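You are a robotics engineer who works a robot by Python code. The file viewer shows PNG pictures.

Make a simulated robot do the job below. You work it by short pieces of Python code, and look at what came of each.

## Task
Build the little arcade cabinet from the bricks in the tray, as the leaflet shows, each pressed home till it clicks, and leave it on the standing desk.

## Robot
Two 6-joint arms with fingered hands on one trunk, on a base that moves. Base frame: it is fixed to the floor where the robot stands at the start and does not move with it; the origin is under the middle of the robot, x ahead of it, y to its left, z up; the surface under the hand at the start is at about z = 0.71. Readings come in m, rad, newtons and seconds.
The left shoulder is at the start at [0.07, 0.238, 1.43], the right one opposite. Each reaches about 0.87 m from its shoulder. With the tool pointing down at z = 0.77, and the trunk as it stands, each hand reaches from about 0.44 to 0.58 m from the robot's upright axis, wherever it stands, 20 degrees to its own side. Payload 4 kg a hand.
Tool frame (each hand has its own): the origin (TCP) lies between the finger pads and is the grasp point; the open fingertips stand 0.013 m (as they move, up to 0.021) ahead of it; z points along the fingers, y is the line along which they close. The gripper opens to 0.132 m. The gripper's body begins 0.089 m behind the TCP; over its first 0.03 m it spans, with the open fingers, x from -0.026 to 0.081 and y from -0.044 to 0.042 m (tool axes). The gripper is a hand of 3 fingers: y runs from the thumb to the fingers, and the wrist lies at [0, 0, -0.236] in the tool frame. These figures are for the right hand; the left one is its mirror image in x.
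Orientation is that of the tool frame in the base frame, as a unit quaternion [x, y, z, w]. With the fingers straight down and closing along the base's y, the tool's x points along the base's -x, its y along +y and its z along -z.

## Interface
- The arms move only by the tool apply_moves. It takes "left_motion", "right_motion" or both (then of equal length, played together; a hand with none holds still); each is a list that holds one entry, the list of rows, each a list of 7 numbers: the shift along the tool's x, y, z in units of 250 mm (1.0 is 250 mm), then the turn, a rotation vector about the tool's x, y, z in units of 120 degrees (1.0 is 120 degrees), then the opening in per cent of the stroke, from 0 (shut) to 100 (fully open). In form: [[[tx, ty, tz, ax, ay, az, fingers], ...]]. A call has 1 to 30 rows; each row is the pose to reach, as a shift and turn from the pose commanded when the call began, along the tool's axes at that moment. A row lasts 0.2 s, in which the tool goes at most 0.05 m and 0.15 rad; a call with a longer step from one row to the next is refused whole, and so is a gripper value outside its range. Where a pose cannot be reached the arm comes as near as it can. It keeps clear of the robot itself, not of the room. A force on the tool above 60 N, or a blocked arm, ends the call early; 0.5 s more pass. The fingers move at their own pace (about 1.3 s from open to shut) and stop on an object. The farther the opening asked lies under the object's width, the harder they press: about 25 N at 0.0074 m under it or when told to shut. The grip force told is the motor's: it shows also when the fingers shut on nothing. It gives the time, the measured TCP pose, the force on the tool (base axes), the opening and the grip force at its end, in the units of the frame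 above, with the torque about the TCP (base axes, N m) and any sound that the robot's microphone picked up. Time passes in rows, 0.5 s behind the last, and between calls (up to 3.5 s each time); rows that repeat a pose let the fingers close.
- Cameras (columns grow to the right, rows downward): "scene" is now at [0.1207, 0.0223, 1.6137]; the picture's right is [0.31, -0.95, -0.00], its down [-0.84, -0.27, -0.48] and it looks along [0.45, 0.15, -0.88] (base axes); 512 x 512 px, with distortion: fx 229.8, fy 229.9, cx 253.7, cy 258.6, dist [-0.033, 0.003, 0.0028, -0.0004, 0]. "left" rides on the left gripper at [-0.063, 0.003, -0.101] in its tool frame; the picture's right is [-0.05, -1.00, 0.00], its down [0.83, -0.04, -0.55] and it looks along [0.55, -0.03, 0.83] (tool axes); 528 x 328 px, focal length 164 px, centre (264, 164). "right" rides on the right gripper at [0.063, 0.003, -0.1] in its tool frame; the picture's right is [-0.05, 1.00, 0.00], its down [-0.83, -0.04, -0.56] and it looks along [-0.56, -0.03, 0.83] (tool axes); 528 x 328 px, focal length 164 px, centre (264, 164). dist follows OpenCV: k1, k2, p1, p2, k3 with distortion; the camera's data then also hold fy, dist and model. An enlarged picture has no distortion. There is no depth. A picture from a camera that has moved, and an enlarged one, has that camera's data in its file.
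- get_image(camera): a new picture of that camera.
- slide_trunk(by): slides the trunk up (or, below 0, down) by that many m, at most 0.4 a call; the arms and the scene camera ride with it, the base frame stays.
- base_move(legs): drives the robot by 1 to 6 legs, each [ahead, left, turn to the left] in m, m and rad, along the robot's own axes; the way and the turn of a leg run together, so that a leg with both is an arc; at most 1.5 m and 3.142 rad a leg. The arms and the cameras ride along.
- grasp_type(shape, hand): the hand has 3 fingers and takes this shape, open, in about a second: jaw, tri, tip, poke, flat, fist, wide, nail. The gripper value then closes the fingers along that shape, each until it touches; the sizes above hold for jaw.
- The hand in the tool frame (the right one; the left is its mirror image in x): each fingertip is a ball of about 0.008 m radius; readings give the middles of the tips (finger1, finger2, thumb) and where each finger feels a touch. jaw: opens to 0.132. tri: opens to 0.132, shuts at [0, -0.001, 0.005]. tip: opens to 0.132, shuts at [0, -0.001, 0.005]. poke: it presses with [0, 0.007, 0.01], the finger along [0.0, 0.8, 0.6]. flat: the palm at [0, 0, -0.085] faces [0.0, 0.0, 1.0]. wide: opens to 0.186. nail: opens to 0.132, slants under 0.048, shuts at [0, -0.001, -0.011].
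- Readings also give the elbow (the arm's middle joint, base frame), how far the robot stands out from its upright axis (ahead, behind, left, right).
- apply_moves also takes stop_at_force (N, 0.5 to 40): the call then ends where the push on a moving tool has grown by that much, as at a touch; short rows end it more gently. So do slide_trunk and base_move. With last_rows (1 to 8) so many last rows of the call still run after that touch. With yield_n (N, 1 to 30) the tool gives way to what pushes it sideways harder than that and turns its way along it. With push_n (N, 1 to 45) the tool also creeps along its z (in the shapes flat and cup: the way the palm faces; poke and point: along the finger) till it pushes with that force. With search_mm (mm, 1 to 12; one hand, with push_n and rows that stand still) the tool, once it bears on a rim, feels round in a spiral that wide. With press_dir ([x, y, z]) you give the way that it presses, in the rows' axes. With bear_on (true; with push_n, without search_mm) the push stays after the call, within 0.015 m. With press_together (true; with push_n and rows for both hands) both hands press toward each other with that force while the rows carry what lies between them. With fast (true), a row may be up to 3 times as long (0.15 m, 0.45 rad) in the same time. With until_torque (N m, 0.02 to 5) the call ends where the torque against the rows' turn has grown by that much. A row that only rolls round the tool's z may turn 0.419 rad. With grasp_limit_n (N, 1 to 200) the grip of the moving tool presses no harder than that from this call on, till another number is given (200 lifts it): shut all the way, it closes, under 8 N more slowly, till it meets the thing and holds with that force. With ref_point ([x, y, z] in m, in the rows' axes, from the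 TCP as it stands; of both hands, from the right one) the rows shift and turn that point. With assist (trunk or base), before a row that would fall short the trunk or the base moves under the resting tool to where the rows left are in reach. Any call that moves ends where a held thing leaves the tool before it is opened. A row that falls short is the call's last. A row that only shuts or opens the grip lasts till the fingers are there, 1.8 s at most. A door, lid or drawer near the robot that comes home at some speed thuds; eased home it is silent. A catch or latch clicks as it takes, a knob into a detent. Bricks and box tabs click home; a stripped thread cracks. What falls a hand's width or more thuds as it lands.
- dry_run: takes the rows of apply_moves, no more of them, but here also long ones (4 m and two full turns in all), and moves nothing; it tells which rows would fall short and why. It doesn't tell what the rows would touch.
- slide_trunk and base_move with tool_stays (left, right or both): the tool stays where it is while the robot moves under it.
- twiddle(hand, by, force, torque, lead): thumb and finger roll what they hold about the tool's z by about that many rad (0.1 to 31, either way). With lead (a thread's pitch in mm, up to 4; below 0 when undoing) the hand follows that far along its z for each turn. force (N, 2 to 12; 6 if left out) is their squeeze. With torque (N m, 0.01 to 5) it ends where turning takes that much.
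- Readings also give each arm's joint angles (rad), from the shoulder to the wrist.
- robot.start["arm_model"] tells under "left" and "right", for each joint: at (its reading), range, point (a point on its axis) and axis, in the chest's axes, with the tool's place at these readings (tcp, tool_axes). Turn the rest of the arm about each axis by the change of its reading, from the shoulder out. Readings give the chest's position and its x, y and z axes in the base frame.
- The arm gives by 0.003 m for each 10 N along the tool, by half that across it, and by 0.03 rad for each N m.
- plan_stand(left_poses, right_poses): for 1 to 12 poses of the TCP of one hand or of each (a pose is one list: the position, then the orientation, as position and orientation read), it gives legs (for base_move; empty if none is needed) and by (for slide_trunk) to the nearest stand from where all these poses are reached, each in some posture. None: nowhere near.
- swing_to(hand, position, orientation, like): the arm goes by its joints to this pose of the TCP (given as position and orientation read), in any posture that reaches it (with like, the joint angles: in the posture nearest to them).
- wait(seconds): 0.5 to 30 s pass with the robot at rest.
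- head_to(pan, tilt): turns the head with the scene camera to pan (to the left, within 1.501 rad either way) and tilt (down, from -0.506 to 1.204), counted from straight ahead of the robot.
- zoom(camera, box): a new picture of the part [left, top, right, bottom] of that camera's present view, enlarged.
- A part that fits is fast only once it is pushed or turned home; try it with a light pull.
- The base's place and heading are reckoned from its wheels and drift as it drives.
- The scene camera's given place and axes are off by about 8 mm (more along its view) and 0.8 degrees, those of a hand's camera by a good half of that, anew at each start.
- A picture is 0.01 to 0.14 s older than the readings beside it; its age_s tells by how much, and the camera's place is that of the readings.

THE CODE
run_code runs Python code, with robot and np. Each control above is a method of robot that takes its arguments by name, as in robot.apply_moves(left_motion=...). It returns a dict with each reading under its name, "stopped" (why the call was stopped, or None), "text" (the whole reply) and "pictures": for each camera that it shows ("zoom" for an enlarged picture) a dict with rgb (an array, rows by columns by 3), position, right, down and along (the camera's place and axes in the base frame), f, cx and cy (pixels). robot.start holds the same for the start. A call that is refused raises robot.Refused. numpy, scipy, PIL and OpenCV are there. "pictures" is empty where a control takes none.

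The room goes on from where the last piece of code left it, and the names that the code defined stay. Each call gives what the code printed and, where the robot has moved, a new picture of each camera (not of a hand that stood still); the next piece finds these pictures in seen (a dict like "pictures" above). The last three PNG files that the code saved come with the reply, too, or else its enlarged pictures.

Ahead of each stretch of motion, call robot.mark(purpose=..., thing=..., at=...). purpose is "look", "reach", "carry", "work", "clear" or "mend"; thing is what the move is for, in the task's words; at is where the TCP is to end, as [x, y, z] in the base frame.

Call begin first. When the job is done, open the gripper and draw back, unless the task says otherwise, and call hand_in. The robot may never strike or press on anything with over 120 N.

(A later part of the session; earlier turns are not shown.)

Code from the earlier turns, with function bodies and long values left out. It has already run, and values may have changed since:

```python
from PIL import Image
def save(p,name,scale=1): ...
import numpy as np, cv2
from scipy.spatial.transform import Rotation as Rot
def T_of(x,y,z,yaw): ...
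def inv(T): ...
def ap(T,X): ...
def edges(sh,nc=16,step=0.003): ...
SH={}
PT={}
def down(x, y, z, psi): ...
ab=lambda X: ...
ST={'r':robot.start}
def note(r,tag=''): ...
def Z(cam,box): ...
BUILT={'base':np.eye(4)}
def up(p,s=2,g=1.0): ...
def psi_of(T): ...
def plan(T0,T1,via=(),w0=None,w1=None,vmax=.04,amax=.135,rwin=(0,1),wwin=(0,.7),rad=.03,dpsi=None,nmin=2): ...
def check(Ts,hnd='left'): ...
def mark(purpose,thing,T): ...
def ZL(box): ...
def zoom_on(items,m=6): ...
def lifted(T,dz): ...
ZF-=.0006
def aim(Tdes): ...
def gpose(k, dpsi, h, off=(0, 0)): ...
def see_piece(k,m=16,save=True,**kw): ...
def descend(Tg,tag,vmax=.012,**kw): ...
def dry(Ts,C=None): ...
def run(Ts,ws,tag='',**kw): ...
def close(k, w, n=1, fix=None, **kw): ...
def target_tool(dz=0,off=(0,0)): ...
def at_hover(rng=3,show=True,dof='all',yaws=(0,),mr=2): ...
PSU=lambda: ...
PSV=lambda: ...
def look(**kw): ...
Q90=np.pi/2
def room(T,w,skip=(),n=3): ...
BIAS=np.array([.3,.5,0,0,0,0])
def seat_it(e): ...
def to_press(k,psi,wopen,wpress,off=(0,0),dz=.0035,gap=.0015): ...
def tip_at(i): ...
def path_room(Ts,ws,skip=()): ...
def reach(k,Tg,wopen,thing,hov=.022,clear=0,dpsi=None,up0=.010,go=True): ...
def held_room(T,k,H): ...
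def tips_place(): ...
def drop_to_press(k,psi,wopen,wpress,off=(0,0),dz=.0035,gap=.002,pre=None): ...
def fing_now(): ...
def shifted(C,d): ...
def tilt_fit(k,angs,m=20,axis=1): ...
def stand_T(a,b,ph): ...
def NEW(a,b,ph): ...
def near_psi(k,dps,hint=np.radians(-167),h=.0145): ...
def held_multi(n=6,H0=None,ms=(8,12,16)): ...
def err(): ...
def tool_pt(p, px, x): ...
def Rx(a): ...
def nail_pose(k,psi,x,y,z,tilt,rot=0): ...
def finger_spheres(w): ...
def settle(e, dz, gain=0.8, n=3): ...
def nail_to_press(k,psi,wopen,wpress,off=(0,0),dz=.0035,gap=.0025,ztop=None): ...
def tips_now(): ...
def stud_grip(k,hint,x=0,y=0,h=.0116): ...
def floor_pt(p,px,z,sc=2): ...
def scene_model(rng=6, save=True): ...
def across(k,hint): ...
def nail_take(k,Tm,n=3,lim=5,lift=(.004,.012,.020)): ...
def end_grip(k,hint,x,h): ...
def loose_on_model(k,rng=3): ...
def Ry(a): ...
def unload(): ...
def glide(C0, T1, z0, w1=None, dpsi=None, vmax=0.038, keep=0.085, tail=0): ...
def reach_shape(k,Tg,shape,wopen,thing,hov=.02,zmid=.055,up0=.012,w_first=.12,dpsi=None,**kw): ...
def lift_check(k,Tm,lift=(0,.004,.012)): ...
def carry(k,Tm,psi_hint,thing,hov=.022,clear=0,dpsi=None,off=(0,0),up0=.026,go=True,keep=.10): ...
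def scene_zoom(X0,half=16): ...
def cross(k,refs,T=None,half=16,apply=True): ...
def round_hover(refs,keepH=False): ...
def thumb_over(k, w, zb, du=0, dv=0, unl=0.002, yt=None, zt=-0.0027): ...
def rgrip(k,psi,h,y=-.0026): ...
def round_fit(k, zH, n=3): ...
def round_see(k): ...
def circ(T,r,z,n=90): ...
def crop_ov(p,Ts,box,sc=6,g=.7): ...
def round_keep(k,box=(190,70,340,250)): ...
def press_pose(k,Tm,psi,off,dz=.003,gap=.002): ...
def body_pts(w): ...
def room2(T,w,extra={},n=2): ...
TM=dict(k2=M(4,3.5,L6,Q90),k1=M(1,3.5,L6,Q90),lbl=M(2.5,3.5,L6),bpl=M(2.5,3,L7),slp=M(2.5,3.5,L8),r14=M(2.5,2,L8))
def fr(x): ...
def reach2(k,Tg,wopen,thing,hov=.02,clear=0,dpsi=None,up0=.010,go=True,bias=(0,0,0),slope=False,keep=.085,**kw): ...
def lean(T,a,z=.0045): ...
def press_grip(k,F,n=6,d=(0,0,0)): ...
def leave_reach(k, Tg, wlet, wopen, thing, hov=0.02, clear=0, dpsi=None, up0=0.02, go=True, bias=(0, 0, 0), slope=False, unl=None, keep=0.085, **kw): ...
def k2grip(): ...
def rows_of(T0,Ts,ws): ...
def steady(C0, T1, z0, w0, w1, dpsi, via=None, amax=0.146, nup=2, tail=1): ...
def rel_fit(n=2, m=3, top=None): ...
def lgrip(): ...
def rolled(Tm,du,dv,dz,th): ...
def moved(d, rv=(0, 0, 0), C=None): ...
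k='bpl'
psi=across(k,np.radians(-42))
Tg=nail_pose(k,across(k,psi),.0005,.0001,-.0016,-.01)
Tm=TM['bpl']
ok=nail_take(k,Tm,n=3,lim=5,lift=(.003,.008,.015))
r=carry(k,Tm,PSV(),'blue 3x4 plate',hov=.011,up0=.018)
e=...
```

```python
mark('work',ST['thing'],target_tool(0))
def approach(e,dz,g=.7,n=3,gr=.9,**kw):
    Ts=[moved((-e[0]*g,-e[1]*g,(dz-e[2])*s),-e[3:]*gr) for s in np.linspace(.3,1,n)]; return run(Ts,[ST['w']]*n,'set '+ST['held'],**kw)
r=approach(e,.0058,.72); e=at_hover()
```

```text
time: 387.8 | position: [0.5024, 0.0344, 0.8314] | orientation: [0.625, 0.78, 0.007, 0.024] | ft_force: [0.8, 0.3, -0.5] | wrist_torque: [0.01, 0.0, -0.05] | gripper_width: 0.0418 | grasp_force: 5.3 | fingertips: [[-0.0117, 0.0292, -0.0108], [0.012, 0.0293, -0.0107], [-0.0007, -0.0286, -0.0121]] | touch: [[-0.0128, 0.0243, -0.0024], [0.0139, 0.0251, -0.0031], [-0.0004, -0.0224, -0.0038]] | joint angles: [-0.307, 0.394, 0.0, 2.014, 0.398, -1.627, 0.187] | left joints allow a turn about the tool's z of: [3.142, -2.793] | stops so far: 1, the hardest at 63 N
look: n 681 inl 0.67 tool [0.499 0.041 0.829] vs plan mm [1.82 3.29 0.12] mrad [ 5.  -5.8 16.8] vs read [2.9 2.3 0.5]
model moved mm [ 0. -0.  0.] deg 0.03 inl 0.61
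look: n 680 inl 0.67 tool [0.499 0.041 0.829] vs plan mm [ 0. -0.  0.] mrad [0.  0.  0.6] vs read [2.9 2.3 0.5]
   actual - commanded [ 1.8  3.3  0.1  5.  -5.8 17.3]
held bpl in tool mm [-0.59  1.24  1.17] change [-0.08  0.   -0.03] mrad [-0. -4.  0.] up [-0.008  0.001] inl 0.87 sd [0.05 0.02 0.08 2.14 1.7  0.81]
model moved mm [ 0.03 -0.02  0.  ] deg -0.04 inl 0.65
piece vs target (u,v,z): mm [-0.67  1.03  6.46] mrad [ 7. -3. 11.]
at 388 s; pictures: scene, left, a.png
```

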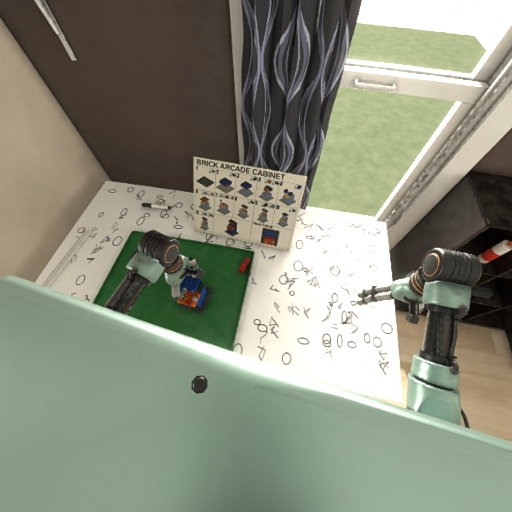

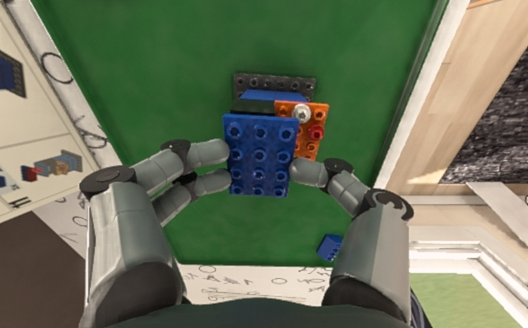

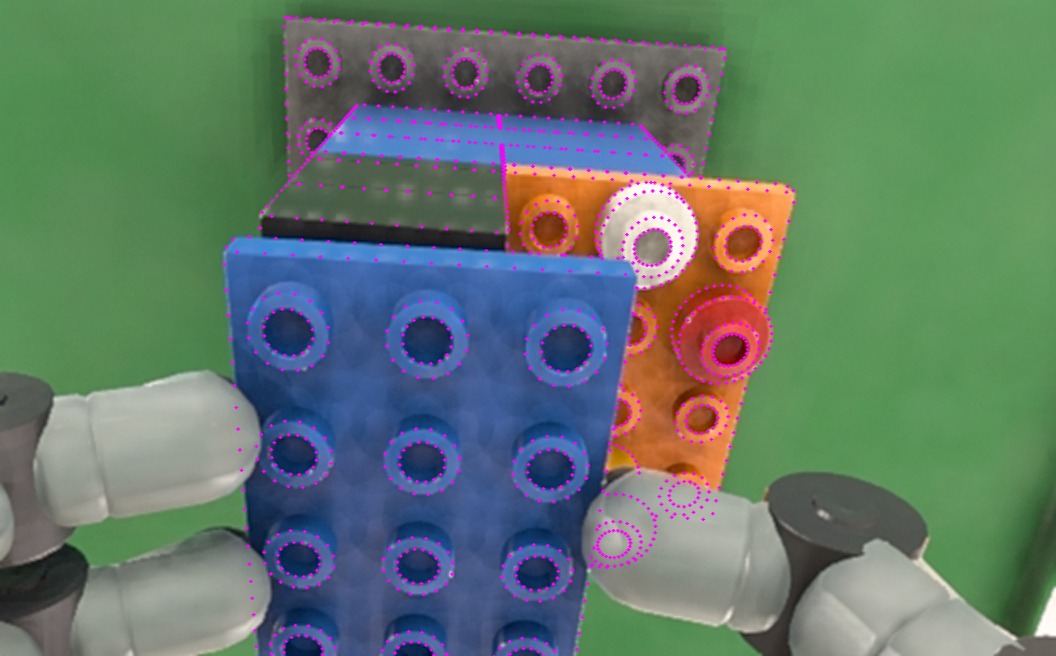

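```python
Ts=[moved((-e[0]*.75,-e[1]*.8,dz-e[2]),-e[3:]*np.array([1,.5,1.])) for dz in (.0057,.0047,.0036,.0028)]; r=run(Ts,[ST['w']]*4,'set '+k); e=at_hover()
```

```text
time: 388.8 | position: [0.5035, 0.034, 0.8296] | orientation: [0.631, 0.775, 0.003, 0.023] | ft_force: [-0.3, 0.0, 2.1] | wrist_torque: [0.04, 0.01, 0.02] | gripper_width: 0.0405 | grasp_force: 5.3 | fingertips: [[-0.0117, 0.0292, -0.0108], [0.0117, 0.0295, -0.01], [-0.0007, -0.0286, -0.0121]] | touch: [[-0.0163, 0.0246, -0.0028], [0.0153, 0.0244, -0.0028], [0.002, -0.0232, -0.0044]] | joint angles: [-0.298, 0.389, 0.0, 2.0, 0.398, -1.632, 0.164] | left joints allow a turn about the tool's z of: [3.142, -2.793] | stops so far: 1, the hardest at 63 N
look: n 702 inl 0.66 tool [0.499 0.041 0.827] vs plan mm [1.93 3.22 1.57] mrad [-0.1 -5.2 15.2] vs read [ 1.3  2.3 -0.2]
model moved mm [-0. -0.  0.] deg 0.02 inl 0.62
look: n 696 inl 0.66 tool [0.499 0.041 0.827] vs plan mm [-0.   -0.01  0.01] mrad [0.  0.  0.3] vs read [ 1.3  2.3 -0.2]
   actual - commanded [ 1.9  3.2  1.6 -0.  -5.1 15.5]
held bpl in tool mm [-0.6   1.    1.86] change [-0.02 -0.24  0.7 ] mrad [15. -6. -1.] up [0.014 0.016] inl 0.88 sd [0.06 0.02 0.08 1.99 1.64 0.79]
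model moved mm [-0.01  0.01  0.  ] deg 0.01 inl 0.65
piece vs target (u,v,z): mm [-0.01  0.08  3.55] mrad [-17. -12.  -2.]
at 389 s; pictures: scene, a.png
```

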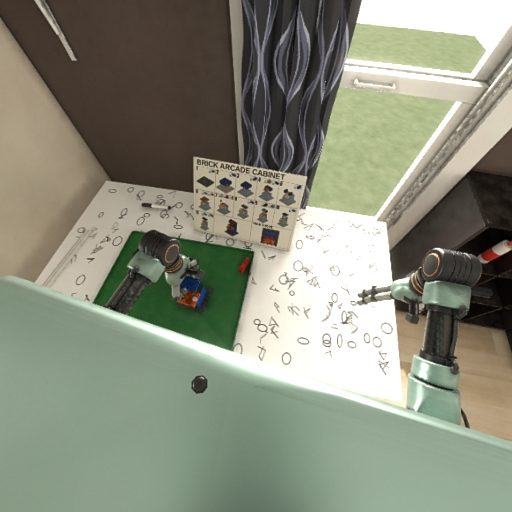

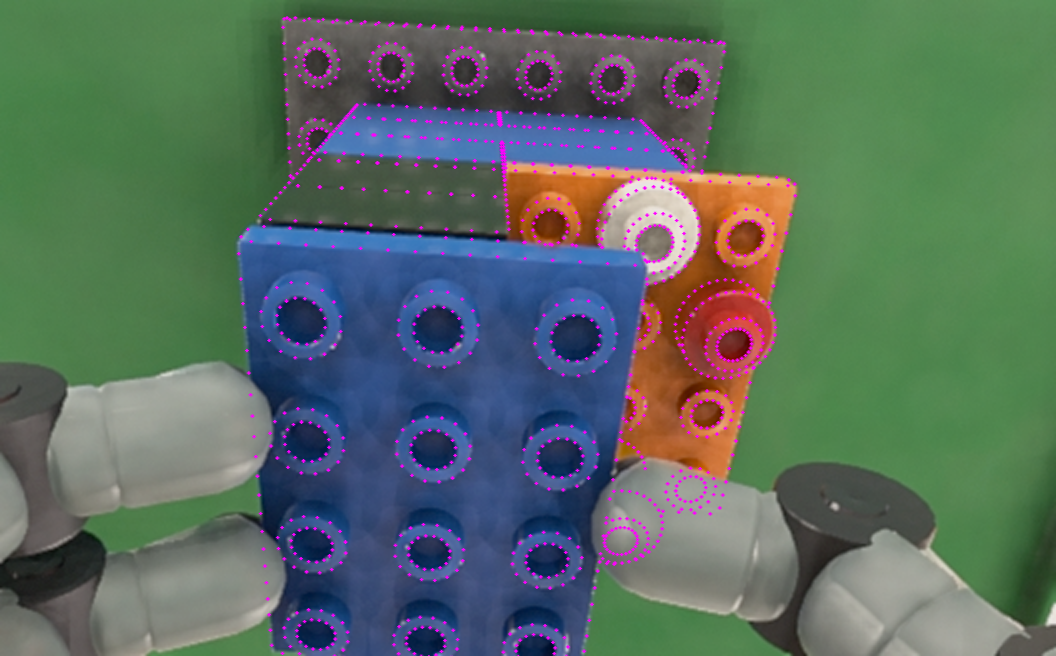

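```python
def about(C,piv,rv):
    Rr=Rot.from_rotvec(PT['base'][:3,:3]@np.array(rv,float)).as_matrix(); C1=C.copy(); C1[:3,:3]=Rr@C[:3,:3]; C1[:3,3]+=(Rr-np.eye(3))@(ST['T'][:3,3]-piv); return C1
piv=ap(ST['T'],np.array([0,-.024,-.005]))
Ts=[about(ST['C'],piv,(-.035*s,.006*s,0)) for s in (.4,.8,1,1,1,1,1)]
pd=(inv(ST['C'])[:3,:3]@np.array([0,0,-1.])).round(4).tolist()
r=run(Ts,[0.]*len(Ts),'press '+k,push_n=33,press_dir=pd,grasp_limit_n=9)
f=look(log=False); ST['H']=inv(ST['T'])@PT['base']@lifted(ST['Tm'],.001); e=at_hover(); tips_place()
```

```text
time: 390.4 | position: [0.5047, 0.0353, 0.8219] | orientation: [0.632, 0.775, 0.001, 0.009] | ft_force: [-2.7, 2.6, 31.2] | mean force: [-2.3, 1.87, 28.7] | wrist_torque: [0.12, -0.12, 0.04] | gripper_width: 0.0441 | grasp_force: 9.4 | fingertips: [[-0.0116, 0.0281, -0.0124], [0.0116, 0.0281, -0.0141], [-0.0002, -0.0303, -0.0137]] | touch: [[-0.0118, 0.023, -0.0072], [0.0136, 0.0228, -0.0068], [0.0014, -0.0239, -0.0075]] | joint angles: [-0.271, 0.351, 0.0, 1.955, 0.351, -1.649, 0.131] | left joints allow a turn about the tool's z of: [2.967, -2.793] | heard: click | stops so far: 1, the hardest at 63 N
look: n 721 inl 0.64 tool [0.5   0.041 0.82 ] vs plan mm [1.98 1.57 0.23] mrad [ 2.5 -2.3 17.9] vs read [1.6 1.7 0. ]
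model moved mm [0.01 0.02 0.  ] deg -0.03 inl 0.54
look: n 720 inl 0.64 tool [0.5   0.041 0.82 ] vs plan mm [ 0.    0.02 -0.01] mrad [-0.1 -0.  -0.5] vs read [1.6 1.8 0. ]
   actual - commanded [  3.9   2.7  13.5  16.4 -15.   15.5]
look: n 688 inl 0.66 tool [0.5   0.041 0.82 ] vs plan mm [ 0.   -0.    0.01] mrad [0.1 0.  0. ] vs read [1.6 1.8 0. ]
model moved mm [ 0.01  0.02 -0.  ] deg -0.03 inl 0.59
look: n 693 inl 0.66 tool [0.5   0.041 0.82 ] vs plan mm [ 0.    0.02 -0.  ] mrad [-0.  -0.  -0.5] vs read [1.6 1.8 0. ]
   actual - commanded [  3.9   2.7  13.5  16.4 -15.   15.1]
held bpl in tool mm [-0.55 -0.23 -1.72] change [0.03 0.07 1.29] mrad [2. 4. 0.] up [ 0.003 -0.003] inl 0.90 sd [0.05 0.01 0.07 1.89 1.56 0.76]
model moved mm [-0.01  0.01  0.  ] deg 0.00 inl 0.61
piece vs target (u,v,z): mm [ 0.    0.1  -0.28] mrad [-2.  4. -0.]
tips from the place [[11.1, 28.2, 11.0], [-12.1, 28.3, 12.4], [-0.7, -30.2, 11.2]]
at 390 s; pictures: scene, left, a.png
```

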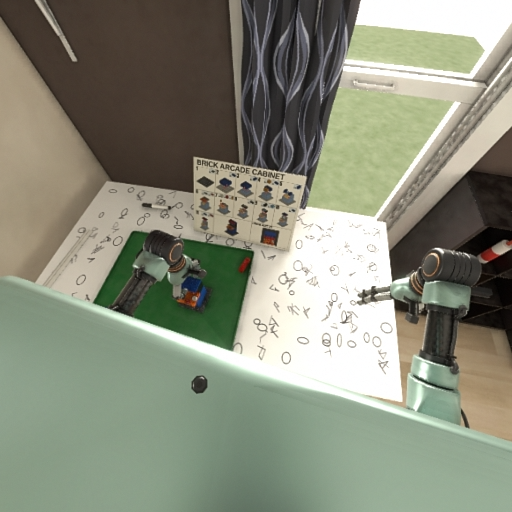

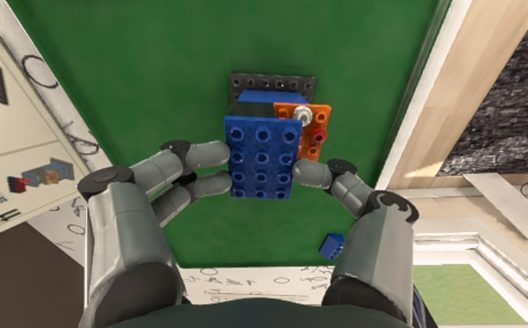

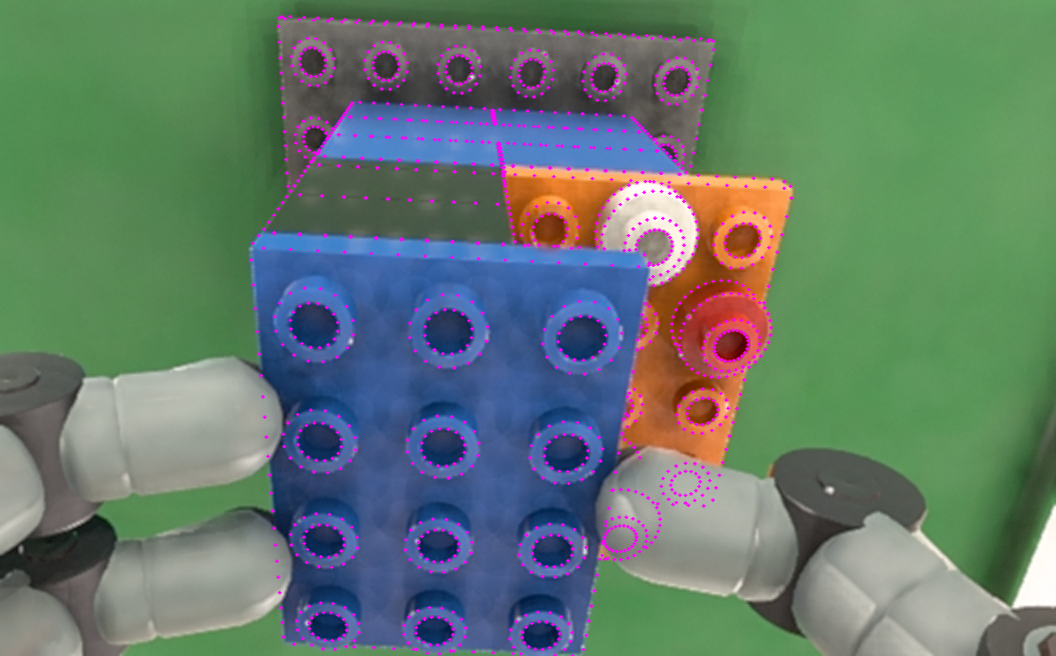

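```python
BUILT['bpl']=ST['Tm'].copy()
k='slp'
def sgrip(h=.0105,x=-.0025): return lean(gpose('slp',-Q90,h)@T_of(x,0,0,0),-.012)
Tg=sgrip(); print(np.degrees(psi_of(Tg)),(inv(Tg)@PT[k])[:3,:3].round(2))
sh0=ST['shape']; ST['shape']='tip'; print(fr(room(Tg,.076,skip=(k,))),fr(room(lifted(Tg,.04),.132))); ST['shape']=sh0
for dz in (0,.02,.045,.07): print(dz,check([lifted(Tg,dz)])[:2],dry([lifted(Tg,dz)])[:150])
Tp=down(*(PT['base']@TM['slp'])[:3,3],PSU()-np.pi)
for dz in (.015,.04,.05): print('place',dz,check([lifted(Tp,dz)])[:2],dry([lifted(Tp,dz)])[:150])
X,Dv=edges(SH['slp'])[:2]; print(np.unique((X[np.abs(X[:,0])>.031][:,1:]*1000).round(1),axis=0).tolist())
s=scene_zoom(PT['base'][:3,3]+[0,0,.06],24); save(s,'s.png',2)
```

```text
-172.8357428915489 [[-0.    1.    0.  ]
 [ 1.    0.    0.01]
 [ 0.01  0.   -1.  ]]
[('rim', 8.9)] [('rim', 32.3), ('slp', 44.2)]
0 (np.float64(3.4605778038365158e-06), array([0.461, 1.384, 1.163, 1.683, 1.225, 1.072])) every row is in reach
0.02 (np.float64(3.878098852788913e-06), array([0.364, 1.483, 1.084, 1.623, 1.275, 1.146])) every row is in reach
0.045 (np.float64(1.090004590320766e-06), array([0.199, 1.307, 0.993, 1.511, 1.397, 1.245])) every row is in reach
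0.07 (np.float64(0.02420566601649719), array([0.   , 0.835, 0.925, 1.188, 1.831, 1.405])) left hand would fall short: row 1 (row 1: joint 1 at its end (1 is at the shoulder); short by 0.062 m and 0.332 rad; the last pose is in reach with th
place 0.015 (np.float64(1.834479932475181e-05), array([0.939, 0.759, 0.538, 2.506, 0.266, 1.596])) every row is in reach
place 0.04 (np.float64(2.514369632603014e-06), array([0.949, 0.795, 0.472, 2.463, 0.201, 1.636])) every row is in reach
place 0.05 (np.float64(2.4112695431907563e-06), array([0.954, 0.811, 0.447, 2.444, 0.175, 1.653])) every row is in reach
[[-15.8, 1.6], [-15.8, 4.8], [-15.8, 8.0], [-15.8, 11.2], [-15.8, 14.4], [-15.8, 17.6], [-14.2, 0.0], [-14.2, 19.2], [-11.1, 0.0], [-11.1, 19.2], [-7.9, 0.0], [-7.9, 19.2], [-4.7, 0.0], [-4.7, 19.2], [-1.6, 0.0], [-1.6, 19.2], [1.6, 0.0], [4.7, 0.0], [7.9, 0.0], [11.1, 0.0], [14.2, 0.0]]
at 390 s; pictures: scene, s.png
```

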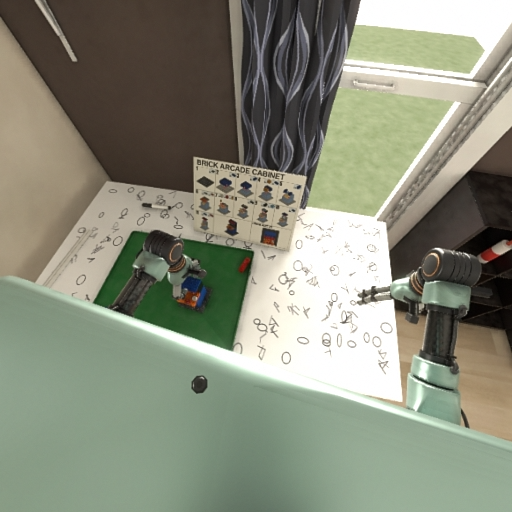

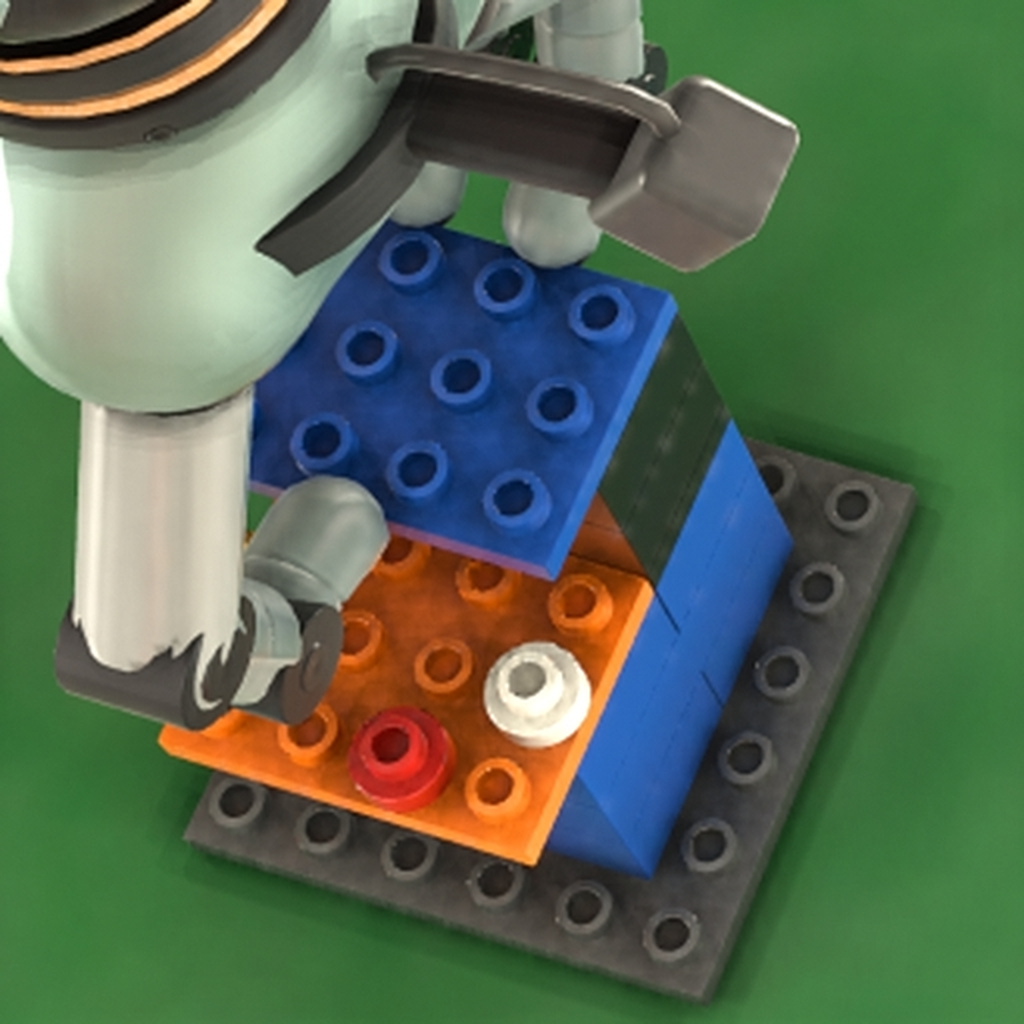

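```python
d=ST['D'][2]/1000; Cs=ST['C']
U=[lifted(Cs,z) for z in (d*.35,d*.6,d*.75,d*.9,d+.002,d+.010)]; wU=[0,0,.0475,.0475,.0475,.0475]; C0=U[-1]
D0=ST['D'].copy(); ST['D']=BIAS+np.array([0,1.5,0,0,0,0]); Th=aim(lifted(Tg,.019)); D1=ST['D']; ST['D']=D0; mid=Th.copy(); mid[2,3]=ZF+.056
w0=ST['w']; ST['w']=.0475; Ts,ws=glide(C0,mid,ST['T'][2,3]+.032,w1=.12,keep=.075); ST['w']=w0
sh0=ST['shape']; ST['shape']='tip'
pr=path_room([lifted(T,-.008) if w>.048 else lifted(T,.016) for T,w in zip(Ts,ws)],ws); ST['shape']=sh0
print(len(U),len(Ts),min(pr,key=lambda a:a[1]),np.round(ws,3)); print(check(U+Ts)[:2]); print(dry(U+Ts))
print(np.array([np.r_[ab(T[:3,3]),T[2,3],np.degrees(psi_of(T))] for T in Ts]).round(3))
```

```text
6 18 ('bpl', 5.6) [0.048 0.048 0.05  0.058 0.065 0.073 0.081 0.089 0.097 0.105 0.113 0.12  0.12  0.12  0.12  0.12  0.12  0.12 ]
(np.float64(1.960061941449385e-05), array([0.184, 0.745, 0.434, 1.541, 0.254, 1.238]))
every row is in reach
[[   0.483   -0.118    0.832  -77.932]
 [   0.483   -0.118    0.841  -77.932]
 [   0.483   -0.118    0.856  -78.052]
 [   0.476   -0.102    0.863  -80.524]
 [   0.465   -0.079    0.864  -86.185]
 [   0.454   -0.055    0.862  -93.494]
 [   0.443   -0.031    0.855 -100.803]
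 [   0.433   -0.009    0.845 -108.112]
 [   0.422    0.014    0.836 -115.421]
 [   0.412    0.036    0.826 -122.731]
 [   0.401    0.059    0.816 -130.04 ]
 [   0.391    0.081    0.806 -137.35 ]
 [   0.38     0.103    0.796 -144.66 ]
 [   0.37     0.125    0.786 -151.97 ]
 [   0.362    0.143    0.779 -159.28 ]
 [   0.356    0.155    0.773 -166.455]
 [   0.353    0.163    0.77  -171.24 ]
 [   0.352    0.165    0.769 -172.836]]
at 390 s; pictures: scene
```

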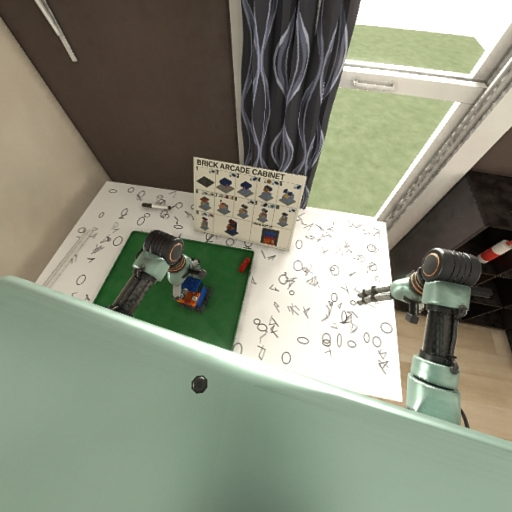

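```python
mark('clear','blue 3x4 plate',lifted(C0,.02)); r=run(U,wU,'let go',quiet=True,grasp_limit_n=5); ST['held']=None
ST['Tg']=Tg.copy(); ST['thing']='blue slope brick'; mark('reach',ST['thing'],Tg); r=run(Ts,ws,'reach '+k,quiet=True,grasp_limit_n=200); ST['D']=D1
r=note(robot.grasp_type(shape='tip',hand='left'),'tip'); ST['w']=.132; ST['shape']='tip'
Ts,ws=plan(mid,Th,w0=.076,w1=.076,vmax=.010,nmin=5); r=run(Ts,ws,'over '+k)
see_piece(k,m=14); Tg=sgrip(); print('want',((inv(lifted(Tg,.019))@PT[k])[:3,3]*1000).round(2), ST['D'])
```

```text
time: 398.6 | position: [0.2915, 0.2633, 0.751] | orientation: [0.998, 0.061, -0.001, 0.008] | ft_force: [-0.2, -0.8, -0.3] | wrist_torque: [-0.02, -0.02, 0.0] | gripper_width: 0.0779 | grasp_force: 13.2 | fingertips: [[-0.0122, 0.0447, 0.0057], [0.0121, 0.0445, 0.005], [-0.0003, -0.0497, 0.0047]] | joint angles: [-0.831, 1.11, 0.0, 1.464, 1.243, -0.703, -1.813] | left joints allow a turn about the tool's z of: [1.222, -4.712] | stops so far: 1, the hardest at 63 N
look: n 192 inl 0.94 tool [0.284 0.268 0.748] vs plan mm [0.6  1.88 1.26] mrad [-3.8  8.6  6. ] vs read [-0.5  2.1 -0.3]
   actual - commanded [ 0.6  1.9  1.3 -3.8  8.6  6. ]
slp moved mm [ 0.03 -0.    0.  ] deg -0.03 inl 0.99
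   in tool mm [ 2.56 -0.61 35.43]
want [ 2.5  -0.36 34.2 ] [ 0.603  1.877  1.257 -3.78   8.624  6.048]
at 399 s; pictures: scene, left, a.png
```

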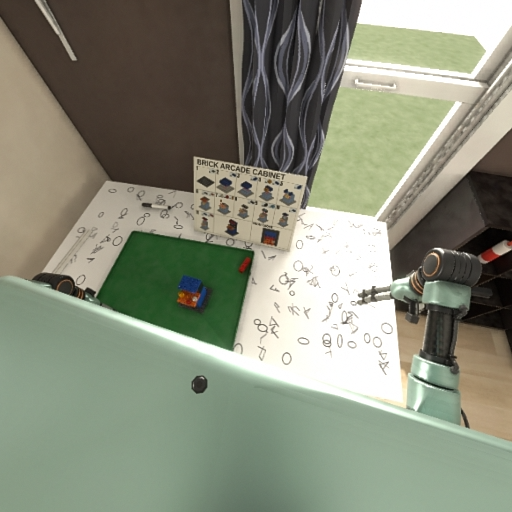

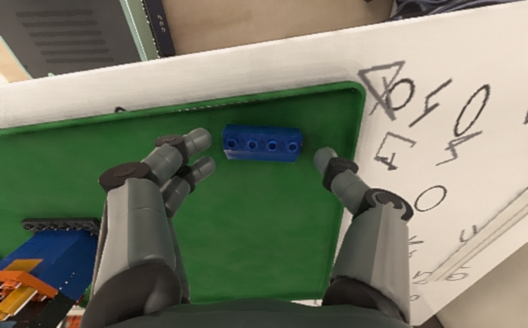

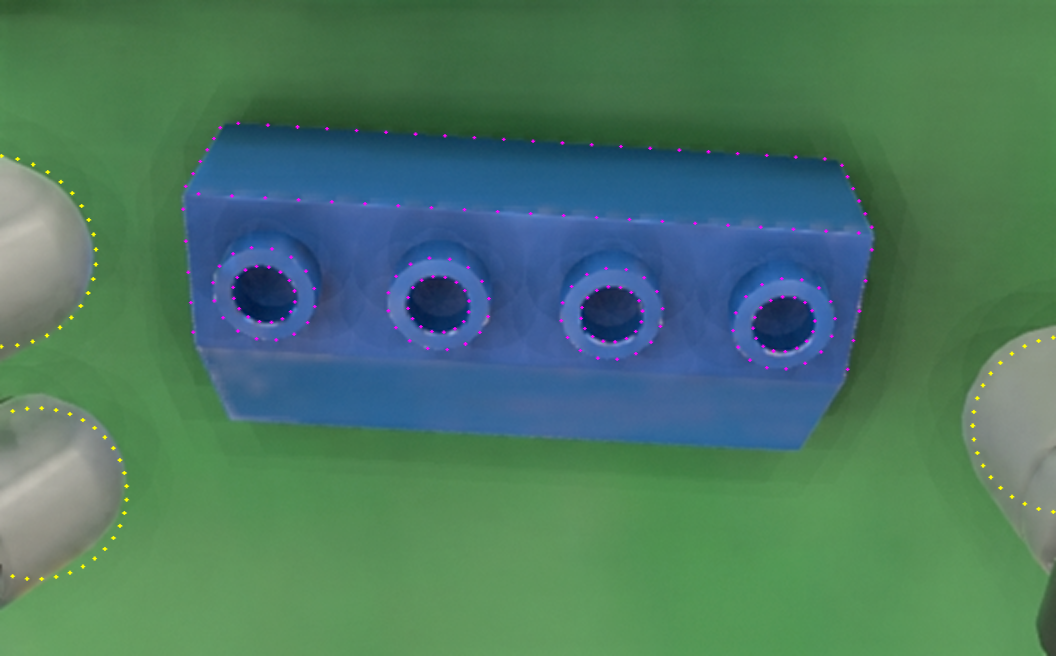

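```python
p=zoom_on([(SH[k],PT[k])],m=14); Tc=inv(PT[k])@p['T']
def loc(px,ax,val):
    d=Tc[:3,:3]@np.array([(px[0]/2-p['cx'])/p['f'],(px[1]/2-p['cy'])/p['f'],1]); t=(val-Tc[ax,3])/d[ax]; return ((Tc[:3,3]+t*d)*1000).round(1)
print(loc((232,419),1,.0158),loc((801,450),1,.0158),loc((196,346),2,.0192),loc((846,382),2,.0192))
Image.fromarray(up(p,2,.75)).save('a.png')
```

```text
[31.5 15.8  6.5] [-31.9  15.8   6.4] [31.7 -0.  19.2] [-31.8  -0.1  19.2]
at 399 s; pictures: a.png
```

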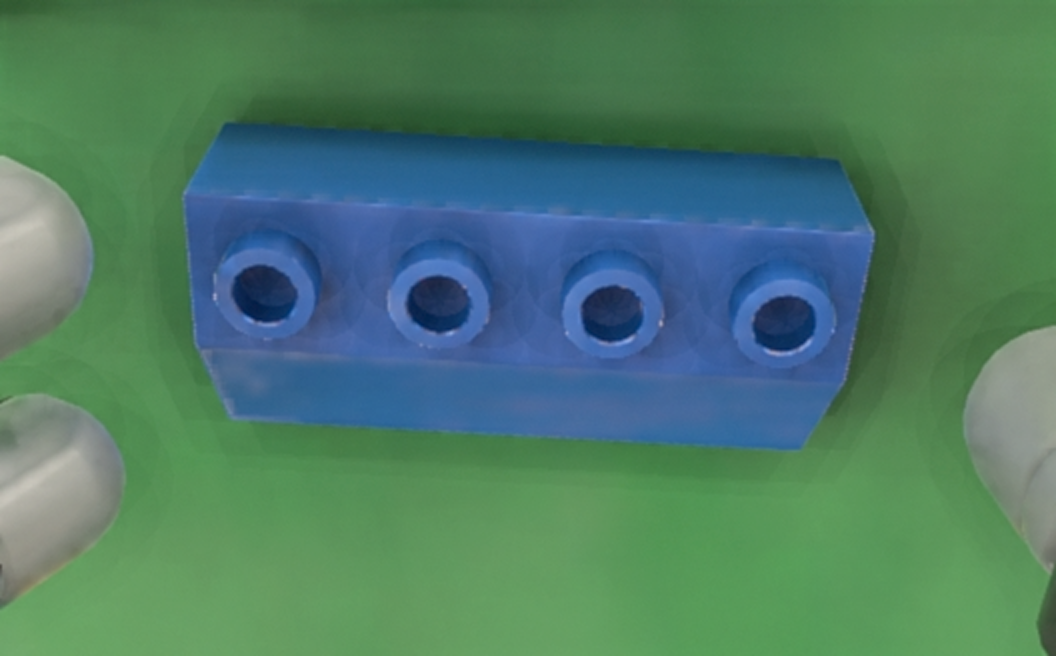

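```python
Tg=sgrip(.0112,-.0021); ST['D'][2]=.7; ST['D'][3:]*=.7
r=descend(Tg,'down '+k,vmax=.009); see_piece(k,m=14); print((ap(inv(PT[k])@ST['T'],np.array(r['left_fingertips']))*1000).round(1))
```

```text
time: 399.7 | position: [0.2929, 0.2639, 0.7309] | orientation: [0.998, 0.056, 0.002, 0.006] | ft_force: [-0.5, 0.0, 0.0] | wrist_torque: [0.03, -0.01, 0.0] | gripper_width: 0.0759 | grasp_force: 0.1 | fingertips: [[-0.0122, 0.0447, 0.0057], [0.0114, 0.0458, 0.0051], [0.0005, -0.0465, 0.0044]] | joint angles: [-0.737, 1.007, 0.0, 1.389, 1.182, -0.749, -1.897] | left joints allow a turn about the tool's z of: [1.047, -4.887] | stops so far: 1, the hardest at 63 N
look: n 192 inl 0.96 tool [0.284 0.268 0.729] vs plan mm [0.52 1.74 0.89] mrad [-3.3  7.7  0.6] vs read [-1.   2.1  0.3]
   actual - commanded [ 0.5  1.7  0.9 -3.3  7.7  0.6]
slp moved mm [0.01 0.01 0.  ] deg -0.01 inl 0.97
   in tool mm [ 2.24 -0.29 16.08]
[[ 44.8 -14.6  11. ]
 [ 46.    9.   11.5]
 [-46.4  -1.6  11.1]]
at 400 s; pictures: scene, left, a.png
```

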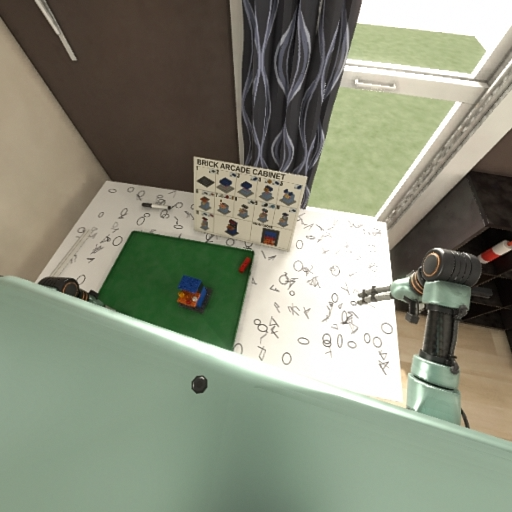

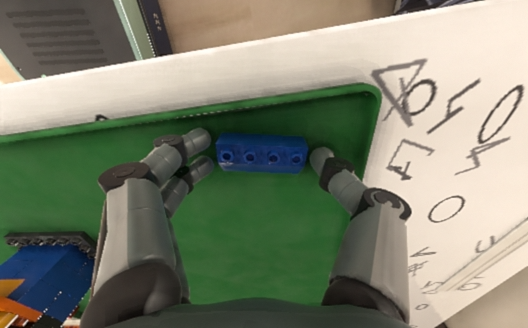

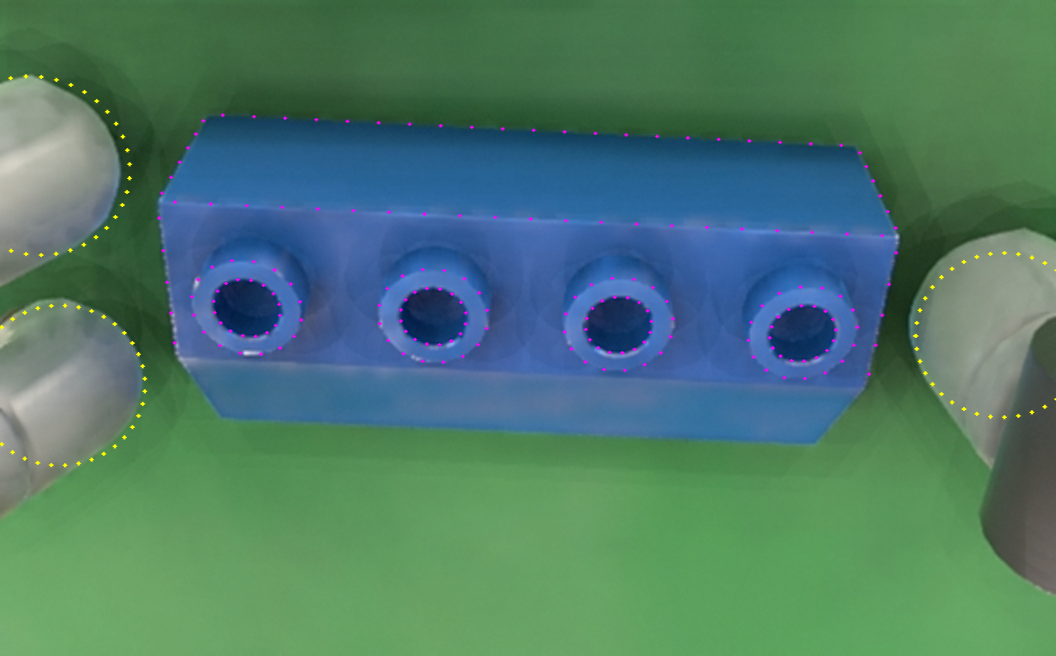

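```python
r=close(k,.044,n=2,grasp_limit_n=12); print((ap(inv(ST['H']),np.array(ST['r']['left_fingertips']))*1000).round(1))
```

```text
time: 401.0 | position: [0.293, 0.2634, 0.7306] | orientation: [0.998, 0.056, 0.002, 0.006] | ft_force: [-0.9, 0.1, -1.1] | mean force: [-0.12, 0.01, 0.33] | wrist_torque: [0.01, -0.02, -0.02] | gripper_width: 0.058 | grasp_force: 12.0 | fingertips: [[-0.0129, 0.037, 0.0051], [0.0122, 0.0368, 0.0047], [0.0004, -0.0387, 0.0038]] | touch: [[-0.0118, 0.0311, 0.0052], [0.0119, 0.0311, 0.005], [0.0006, -0.0322, 0.004]] | joint angles: [-0.735, 1.005, 0.0, 1.391, 1.18, -0.749, -1.895] | left joints allow a turn about the tool's z of: [1.047, -4.887] | stops so far: 1, the hardest at 63 N
look: n 0 inl 0.00 tool [0.285 0.266 0.728] vs plan mm [ 1.52 -2.01 -0.78] mrad [ 0.9 -5.  -2.7] vs read [ 0.  0. -0.]
model moved mm [-5.34  0.81  0.  ] deg -1.60 inl 0.56
look: n 0 inl 0.00 tool [0.285 0.266 0.728] vs plan mm [0. 0. 0.] mrad [0. 0. 0.] vs read [ 0.  0. -0.]
   actual - commanded [ 2.  -0.3  0.1 -2.4  2.7 -2.1]
held slp in tool mm [ 2.16 -0.32 15.33] change [1.27 2.13 0.05] mrad [4. 5. 9.] up [-0.005 -0.005] inl 0.98 sd [0.03 0.08 0.14 4.32 4.37 2.68]
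[[ 37.2 -14.9  10.9]
 [ 36.9  10.2  11.2]
 [-38.6  -1.8  10.9]]
at 401 s; pictures: scene, left, a.png
```

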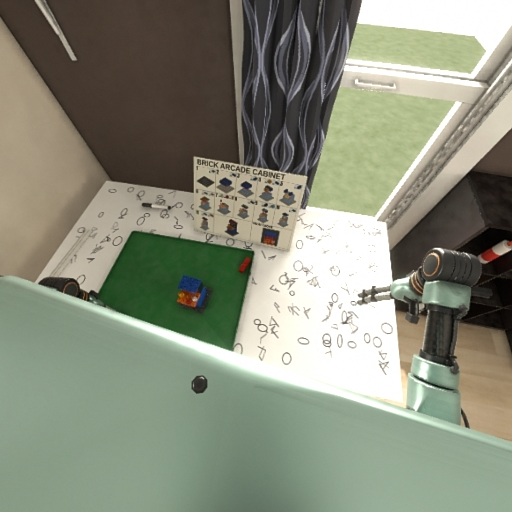

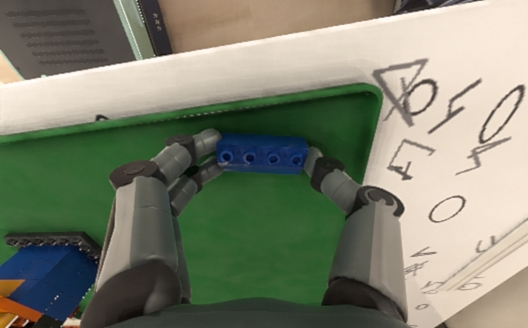

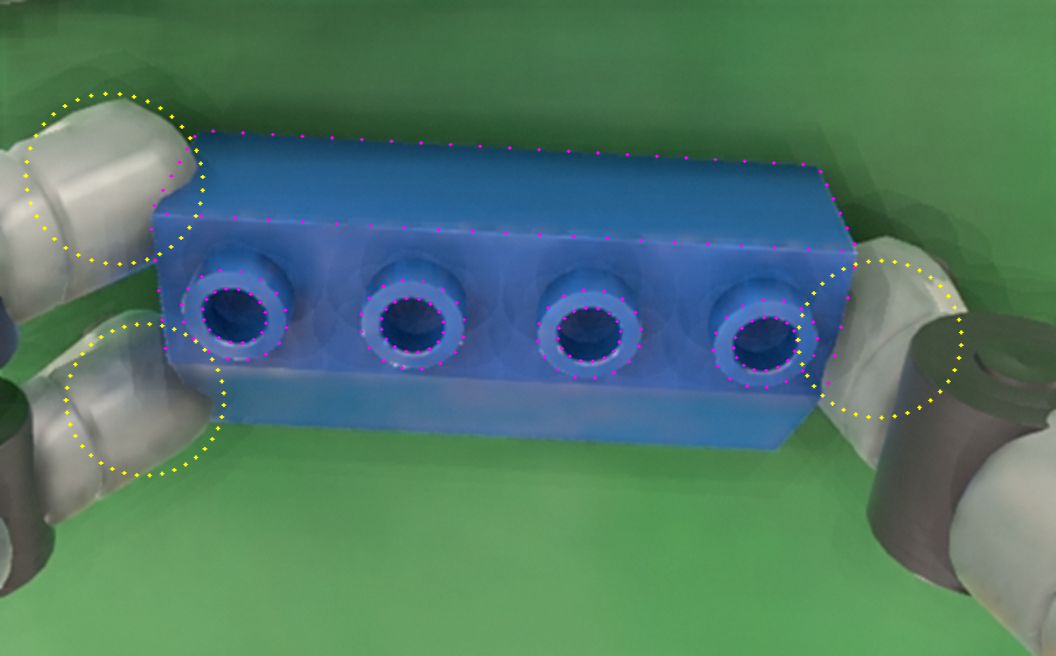

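```python
scene_model()
Tm=TM['slp']
r=carry(k,Tm,PSU()-np.pi,'blue slope brick',hov=.012,up0=.020,keep=.09)
if r is not None: e=at_hover(mr=4,yaws=(0,-1.5,1.5))
```

```text
scene: model moved mm [ 2.7 -1. ] deg 0.3 inl 0.65
rows 15 least room: fingers ('bpl', 11.2) piece ('bpl', 7.7) psi -168
time: 404.5 | position: [0.5122, 0.0352, 0.8578] | orientation: [0.995, 0.104, 0.001, 0.009] | ft_force: [-0.3, 0.2, 0.2] | wrist_torque: [0.02, 0.01, -0.02] | gripper_width: 0.0581 | grasp_force: 11.7 | fingertips: [[-0.0129, 0.037, 0.0051], [0.0122, 0.0368, 0.0047], [0.0003, -0.038, 0.0039]] | touch: [[-0.0117, 0.0309, 0.0053], [0.0111, 0.0311, 0.0049], [0.0002, -0.0322, 0.0044]] | joint angles: [-0.236, 0.386, 0.0, 2.042, 0.398, -1.772, -1.386] | left joints allow a turn about the tool's z of: [1.571, -4.363] | stops so far: 1, the hardest at 63 N
look: n 653 inl 0.79 tool [0.505 0.04  0.856] vs plan mm [1.66 1.   0.74] mrad [ 1.9 -3.3 -1.8] vs read [-0.4  1.9  0.1]
   actual - commanded [ 1.7  1.   0.7  1.9 -3.3 -1.8]
held slp in tool mm [ 2.16 -0.45 15.6 ] change [ 0.01 -0.13  0.28] mrad [-3. -5.  2.] up [0.001 0.002] inl 0.89 sd [0.04 0.09 0.17 4.41 4.79 2.86]
model moved mm [ 0.03 -0.02  0.  ] deg -0.01 inl 0.75
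piece vs target (u,v,z): mm [ 1.08  2.5  12.17] mrad [-1. -1. -4.]
at 404 s; pictures: scene, left, s.png, a.png
```

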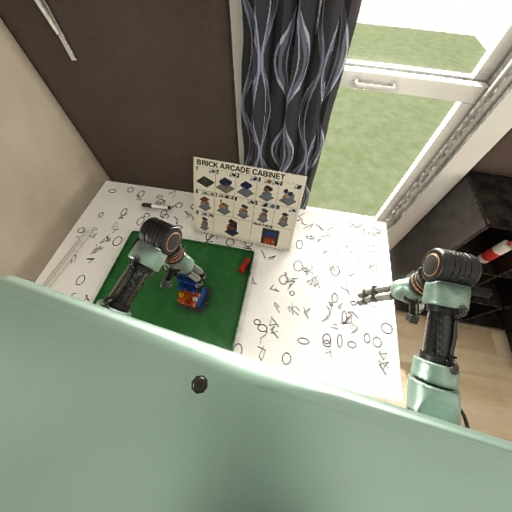

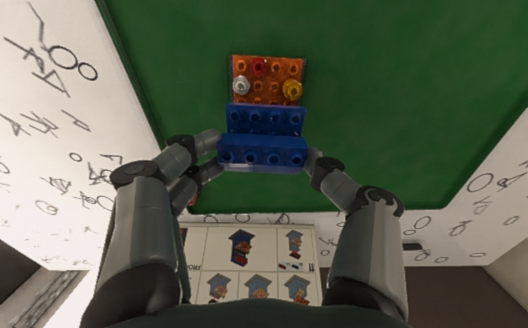

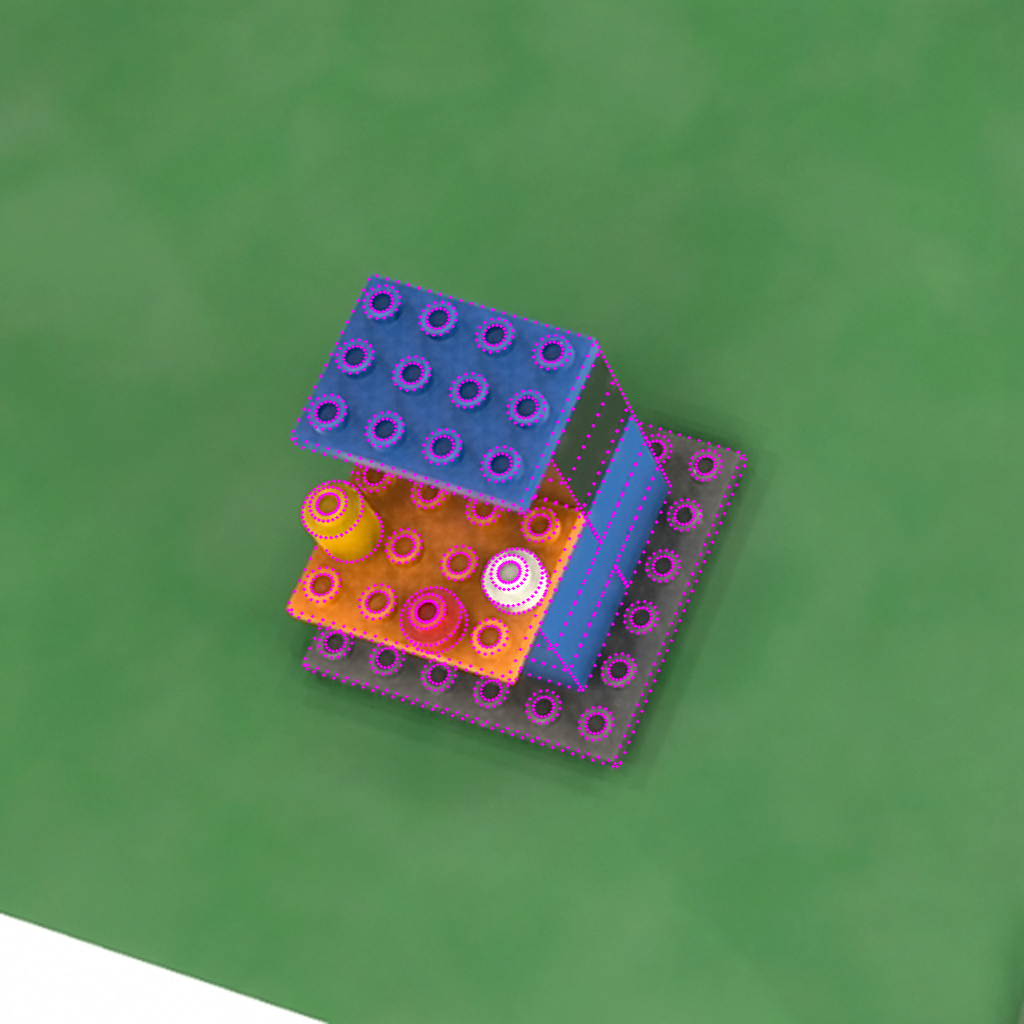

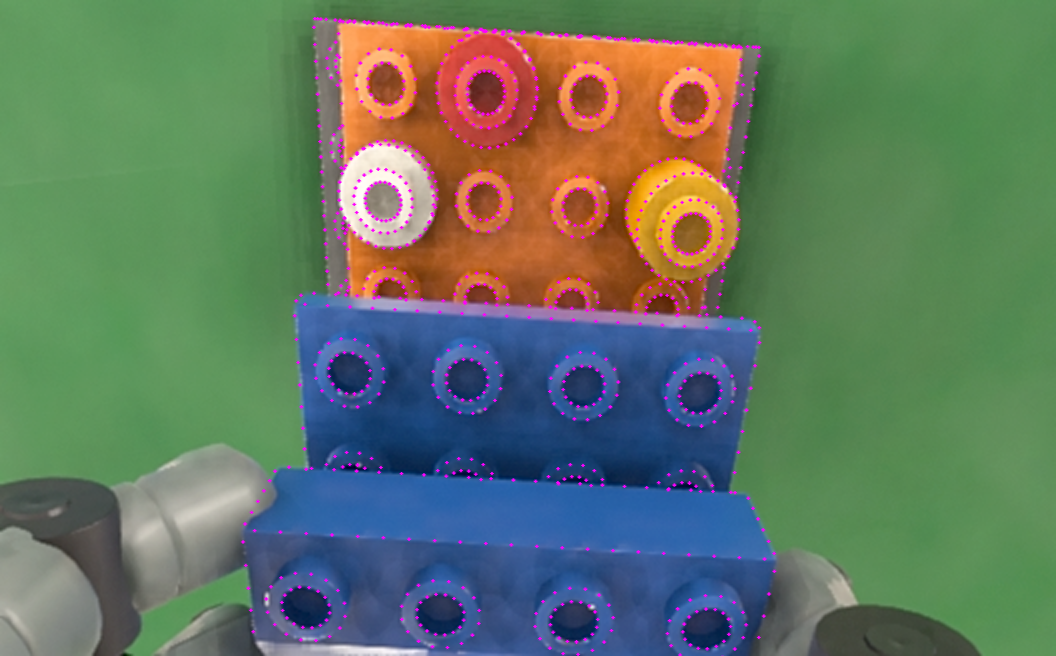

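```python
a=Z('scene',[193,211,223,241]); b=Z('scene',[216,212,246,242]); c=Z('scene',[252,220,286,254])
Image.fromarray(np.concatenate([a['rgb'],b['rgb'],c['rgb']],axis=1)).save('s.png')
a=ZL([205,222,315,290]); Image.fromarray(np.rot90(up(a,2,.8),2).copy()).save('a.png')
```

```text
at 404 s; pictures: s.png, a.png
```

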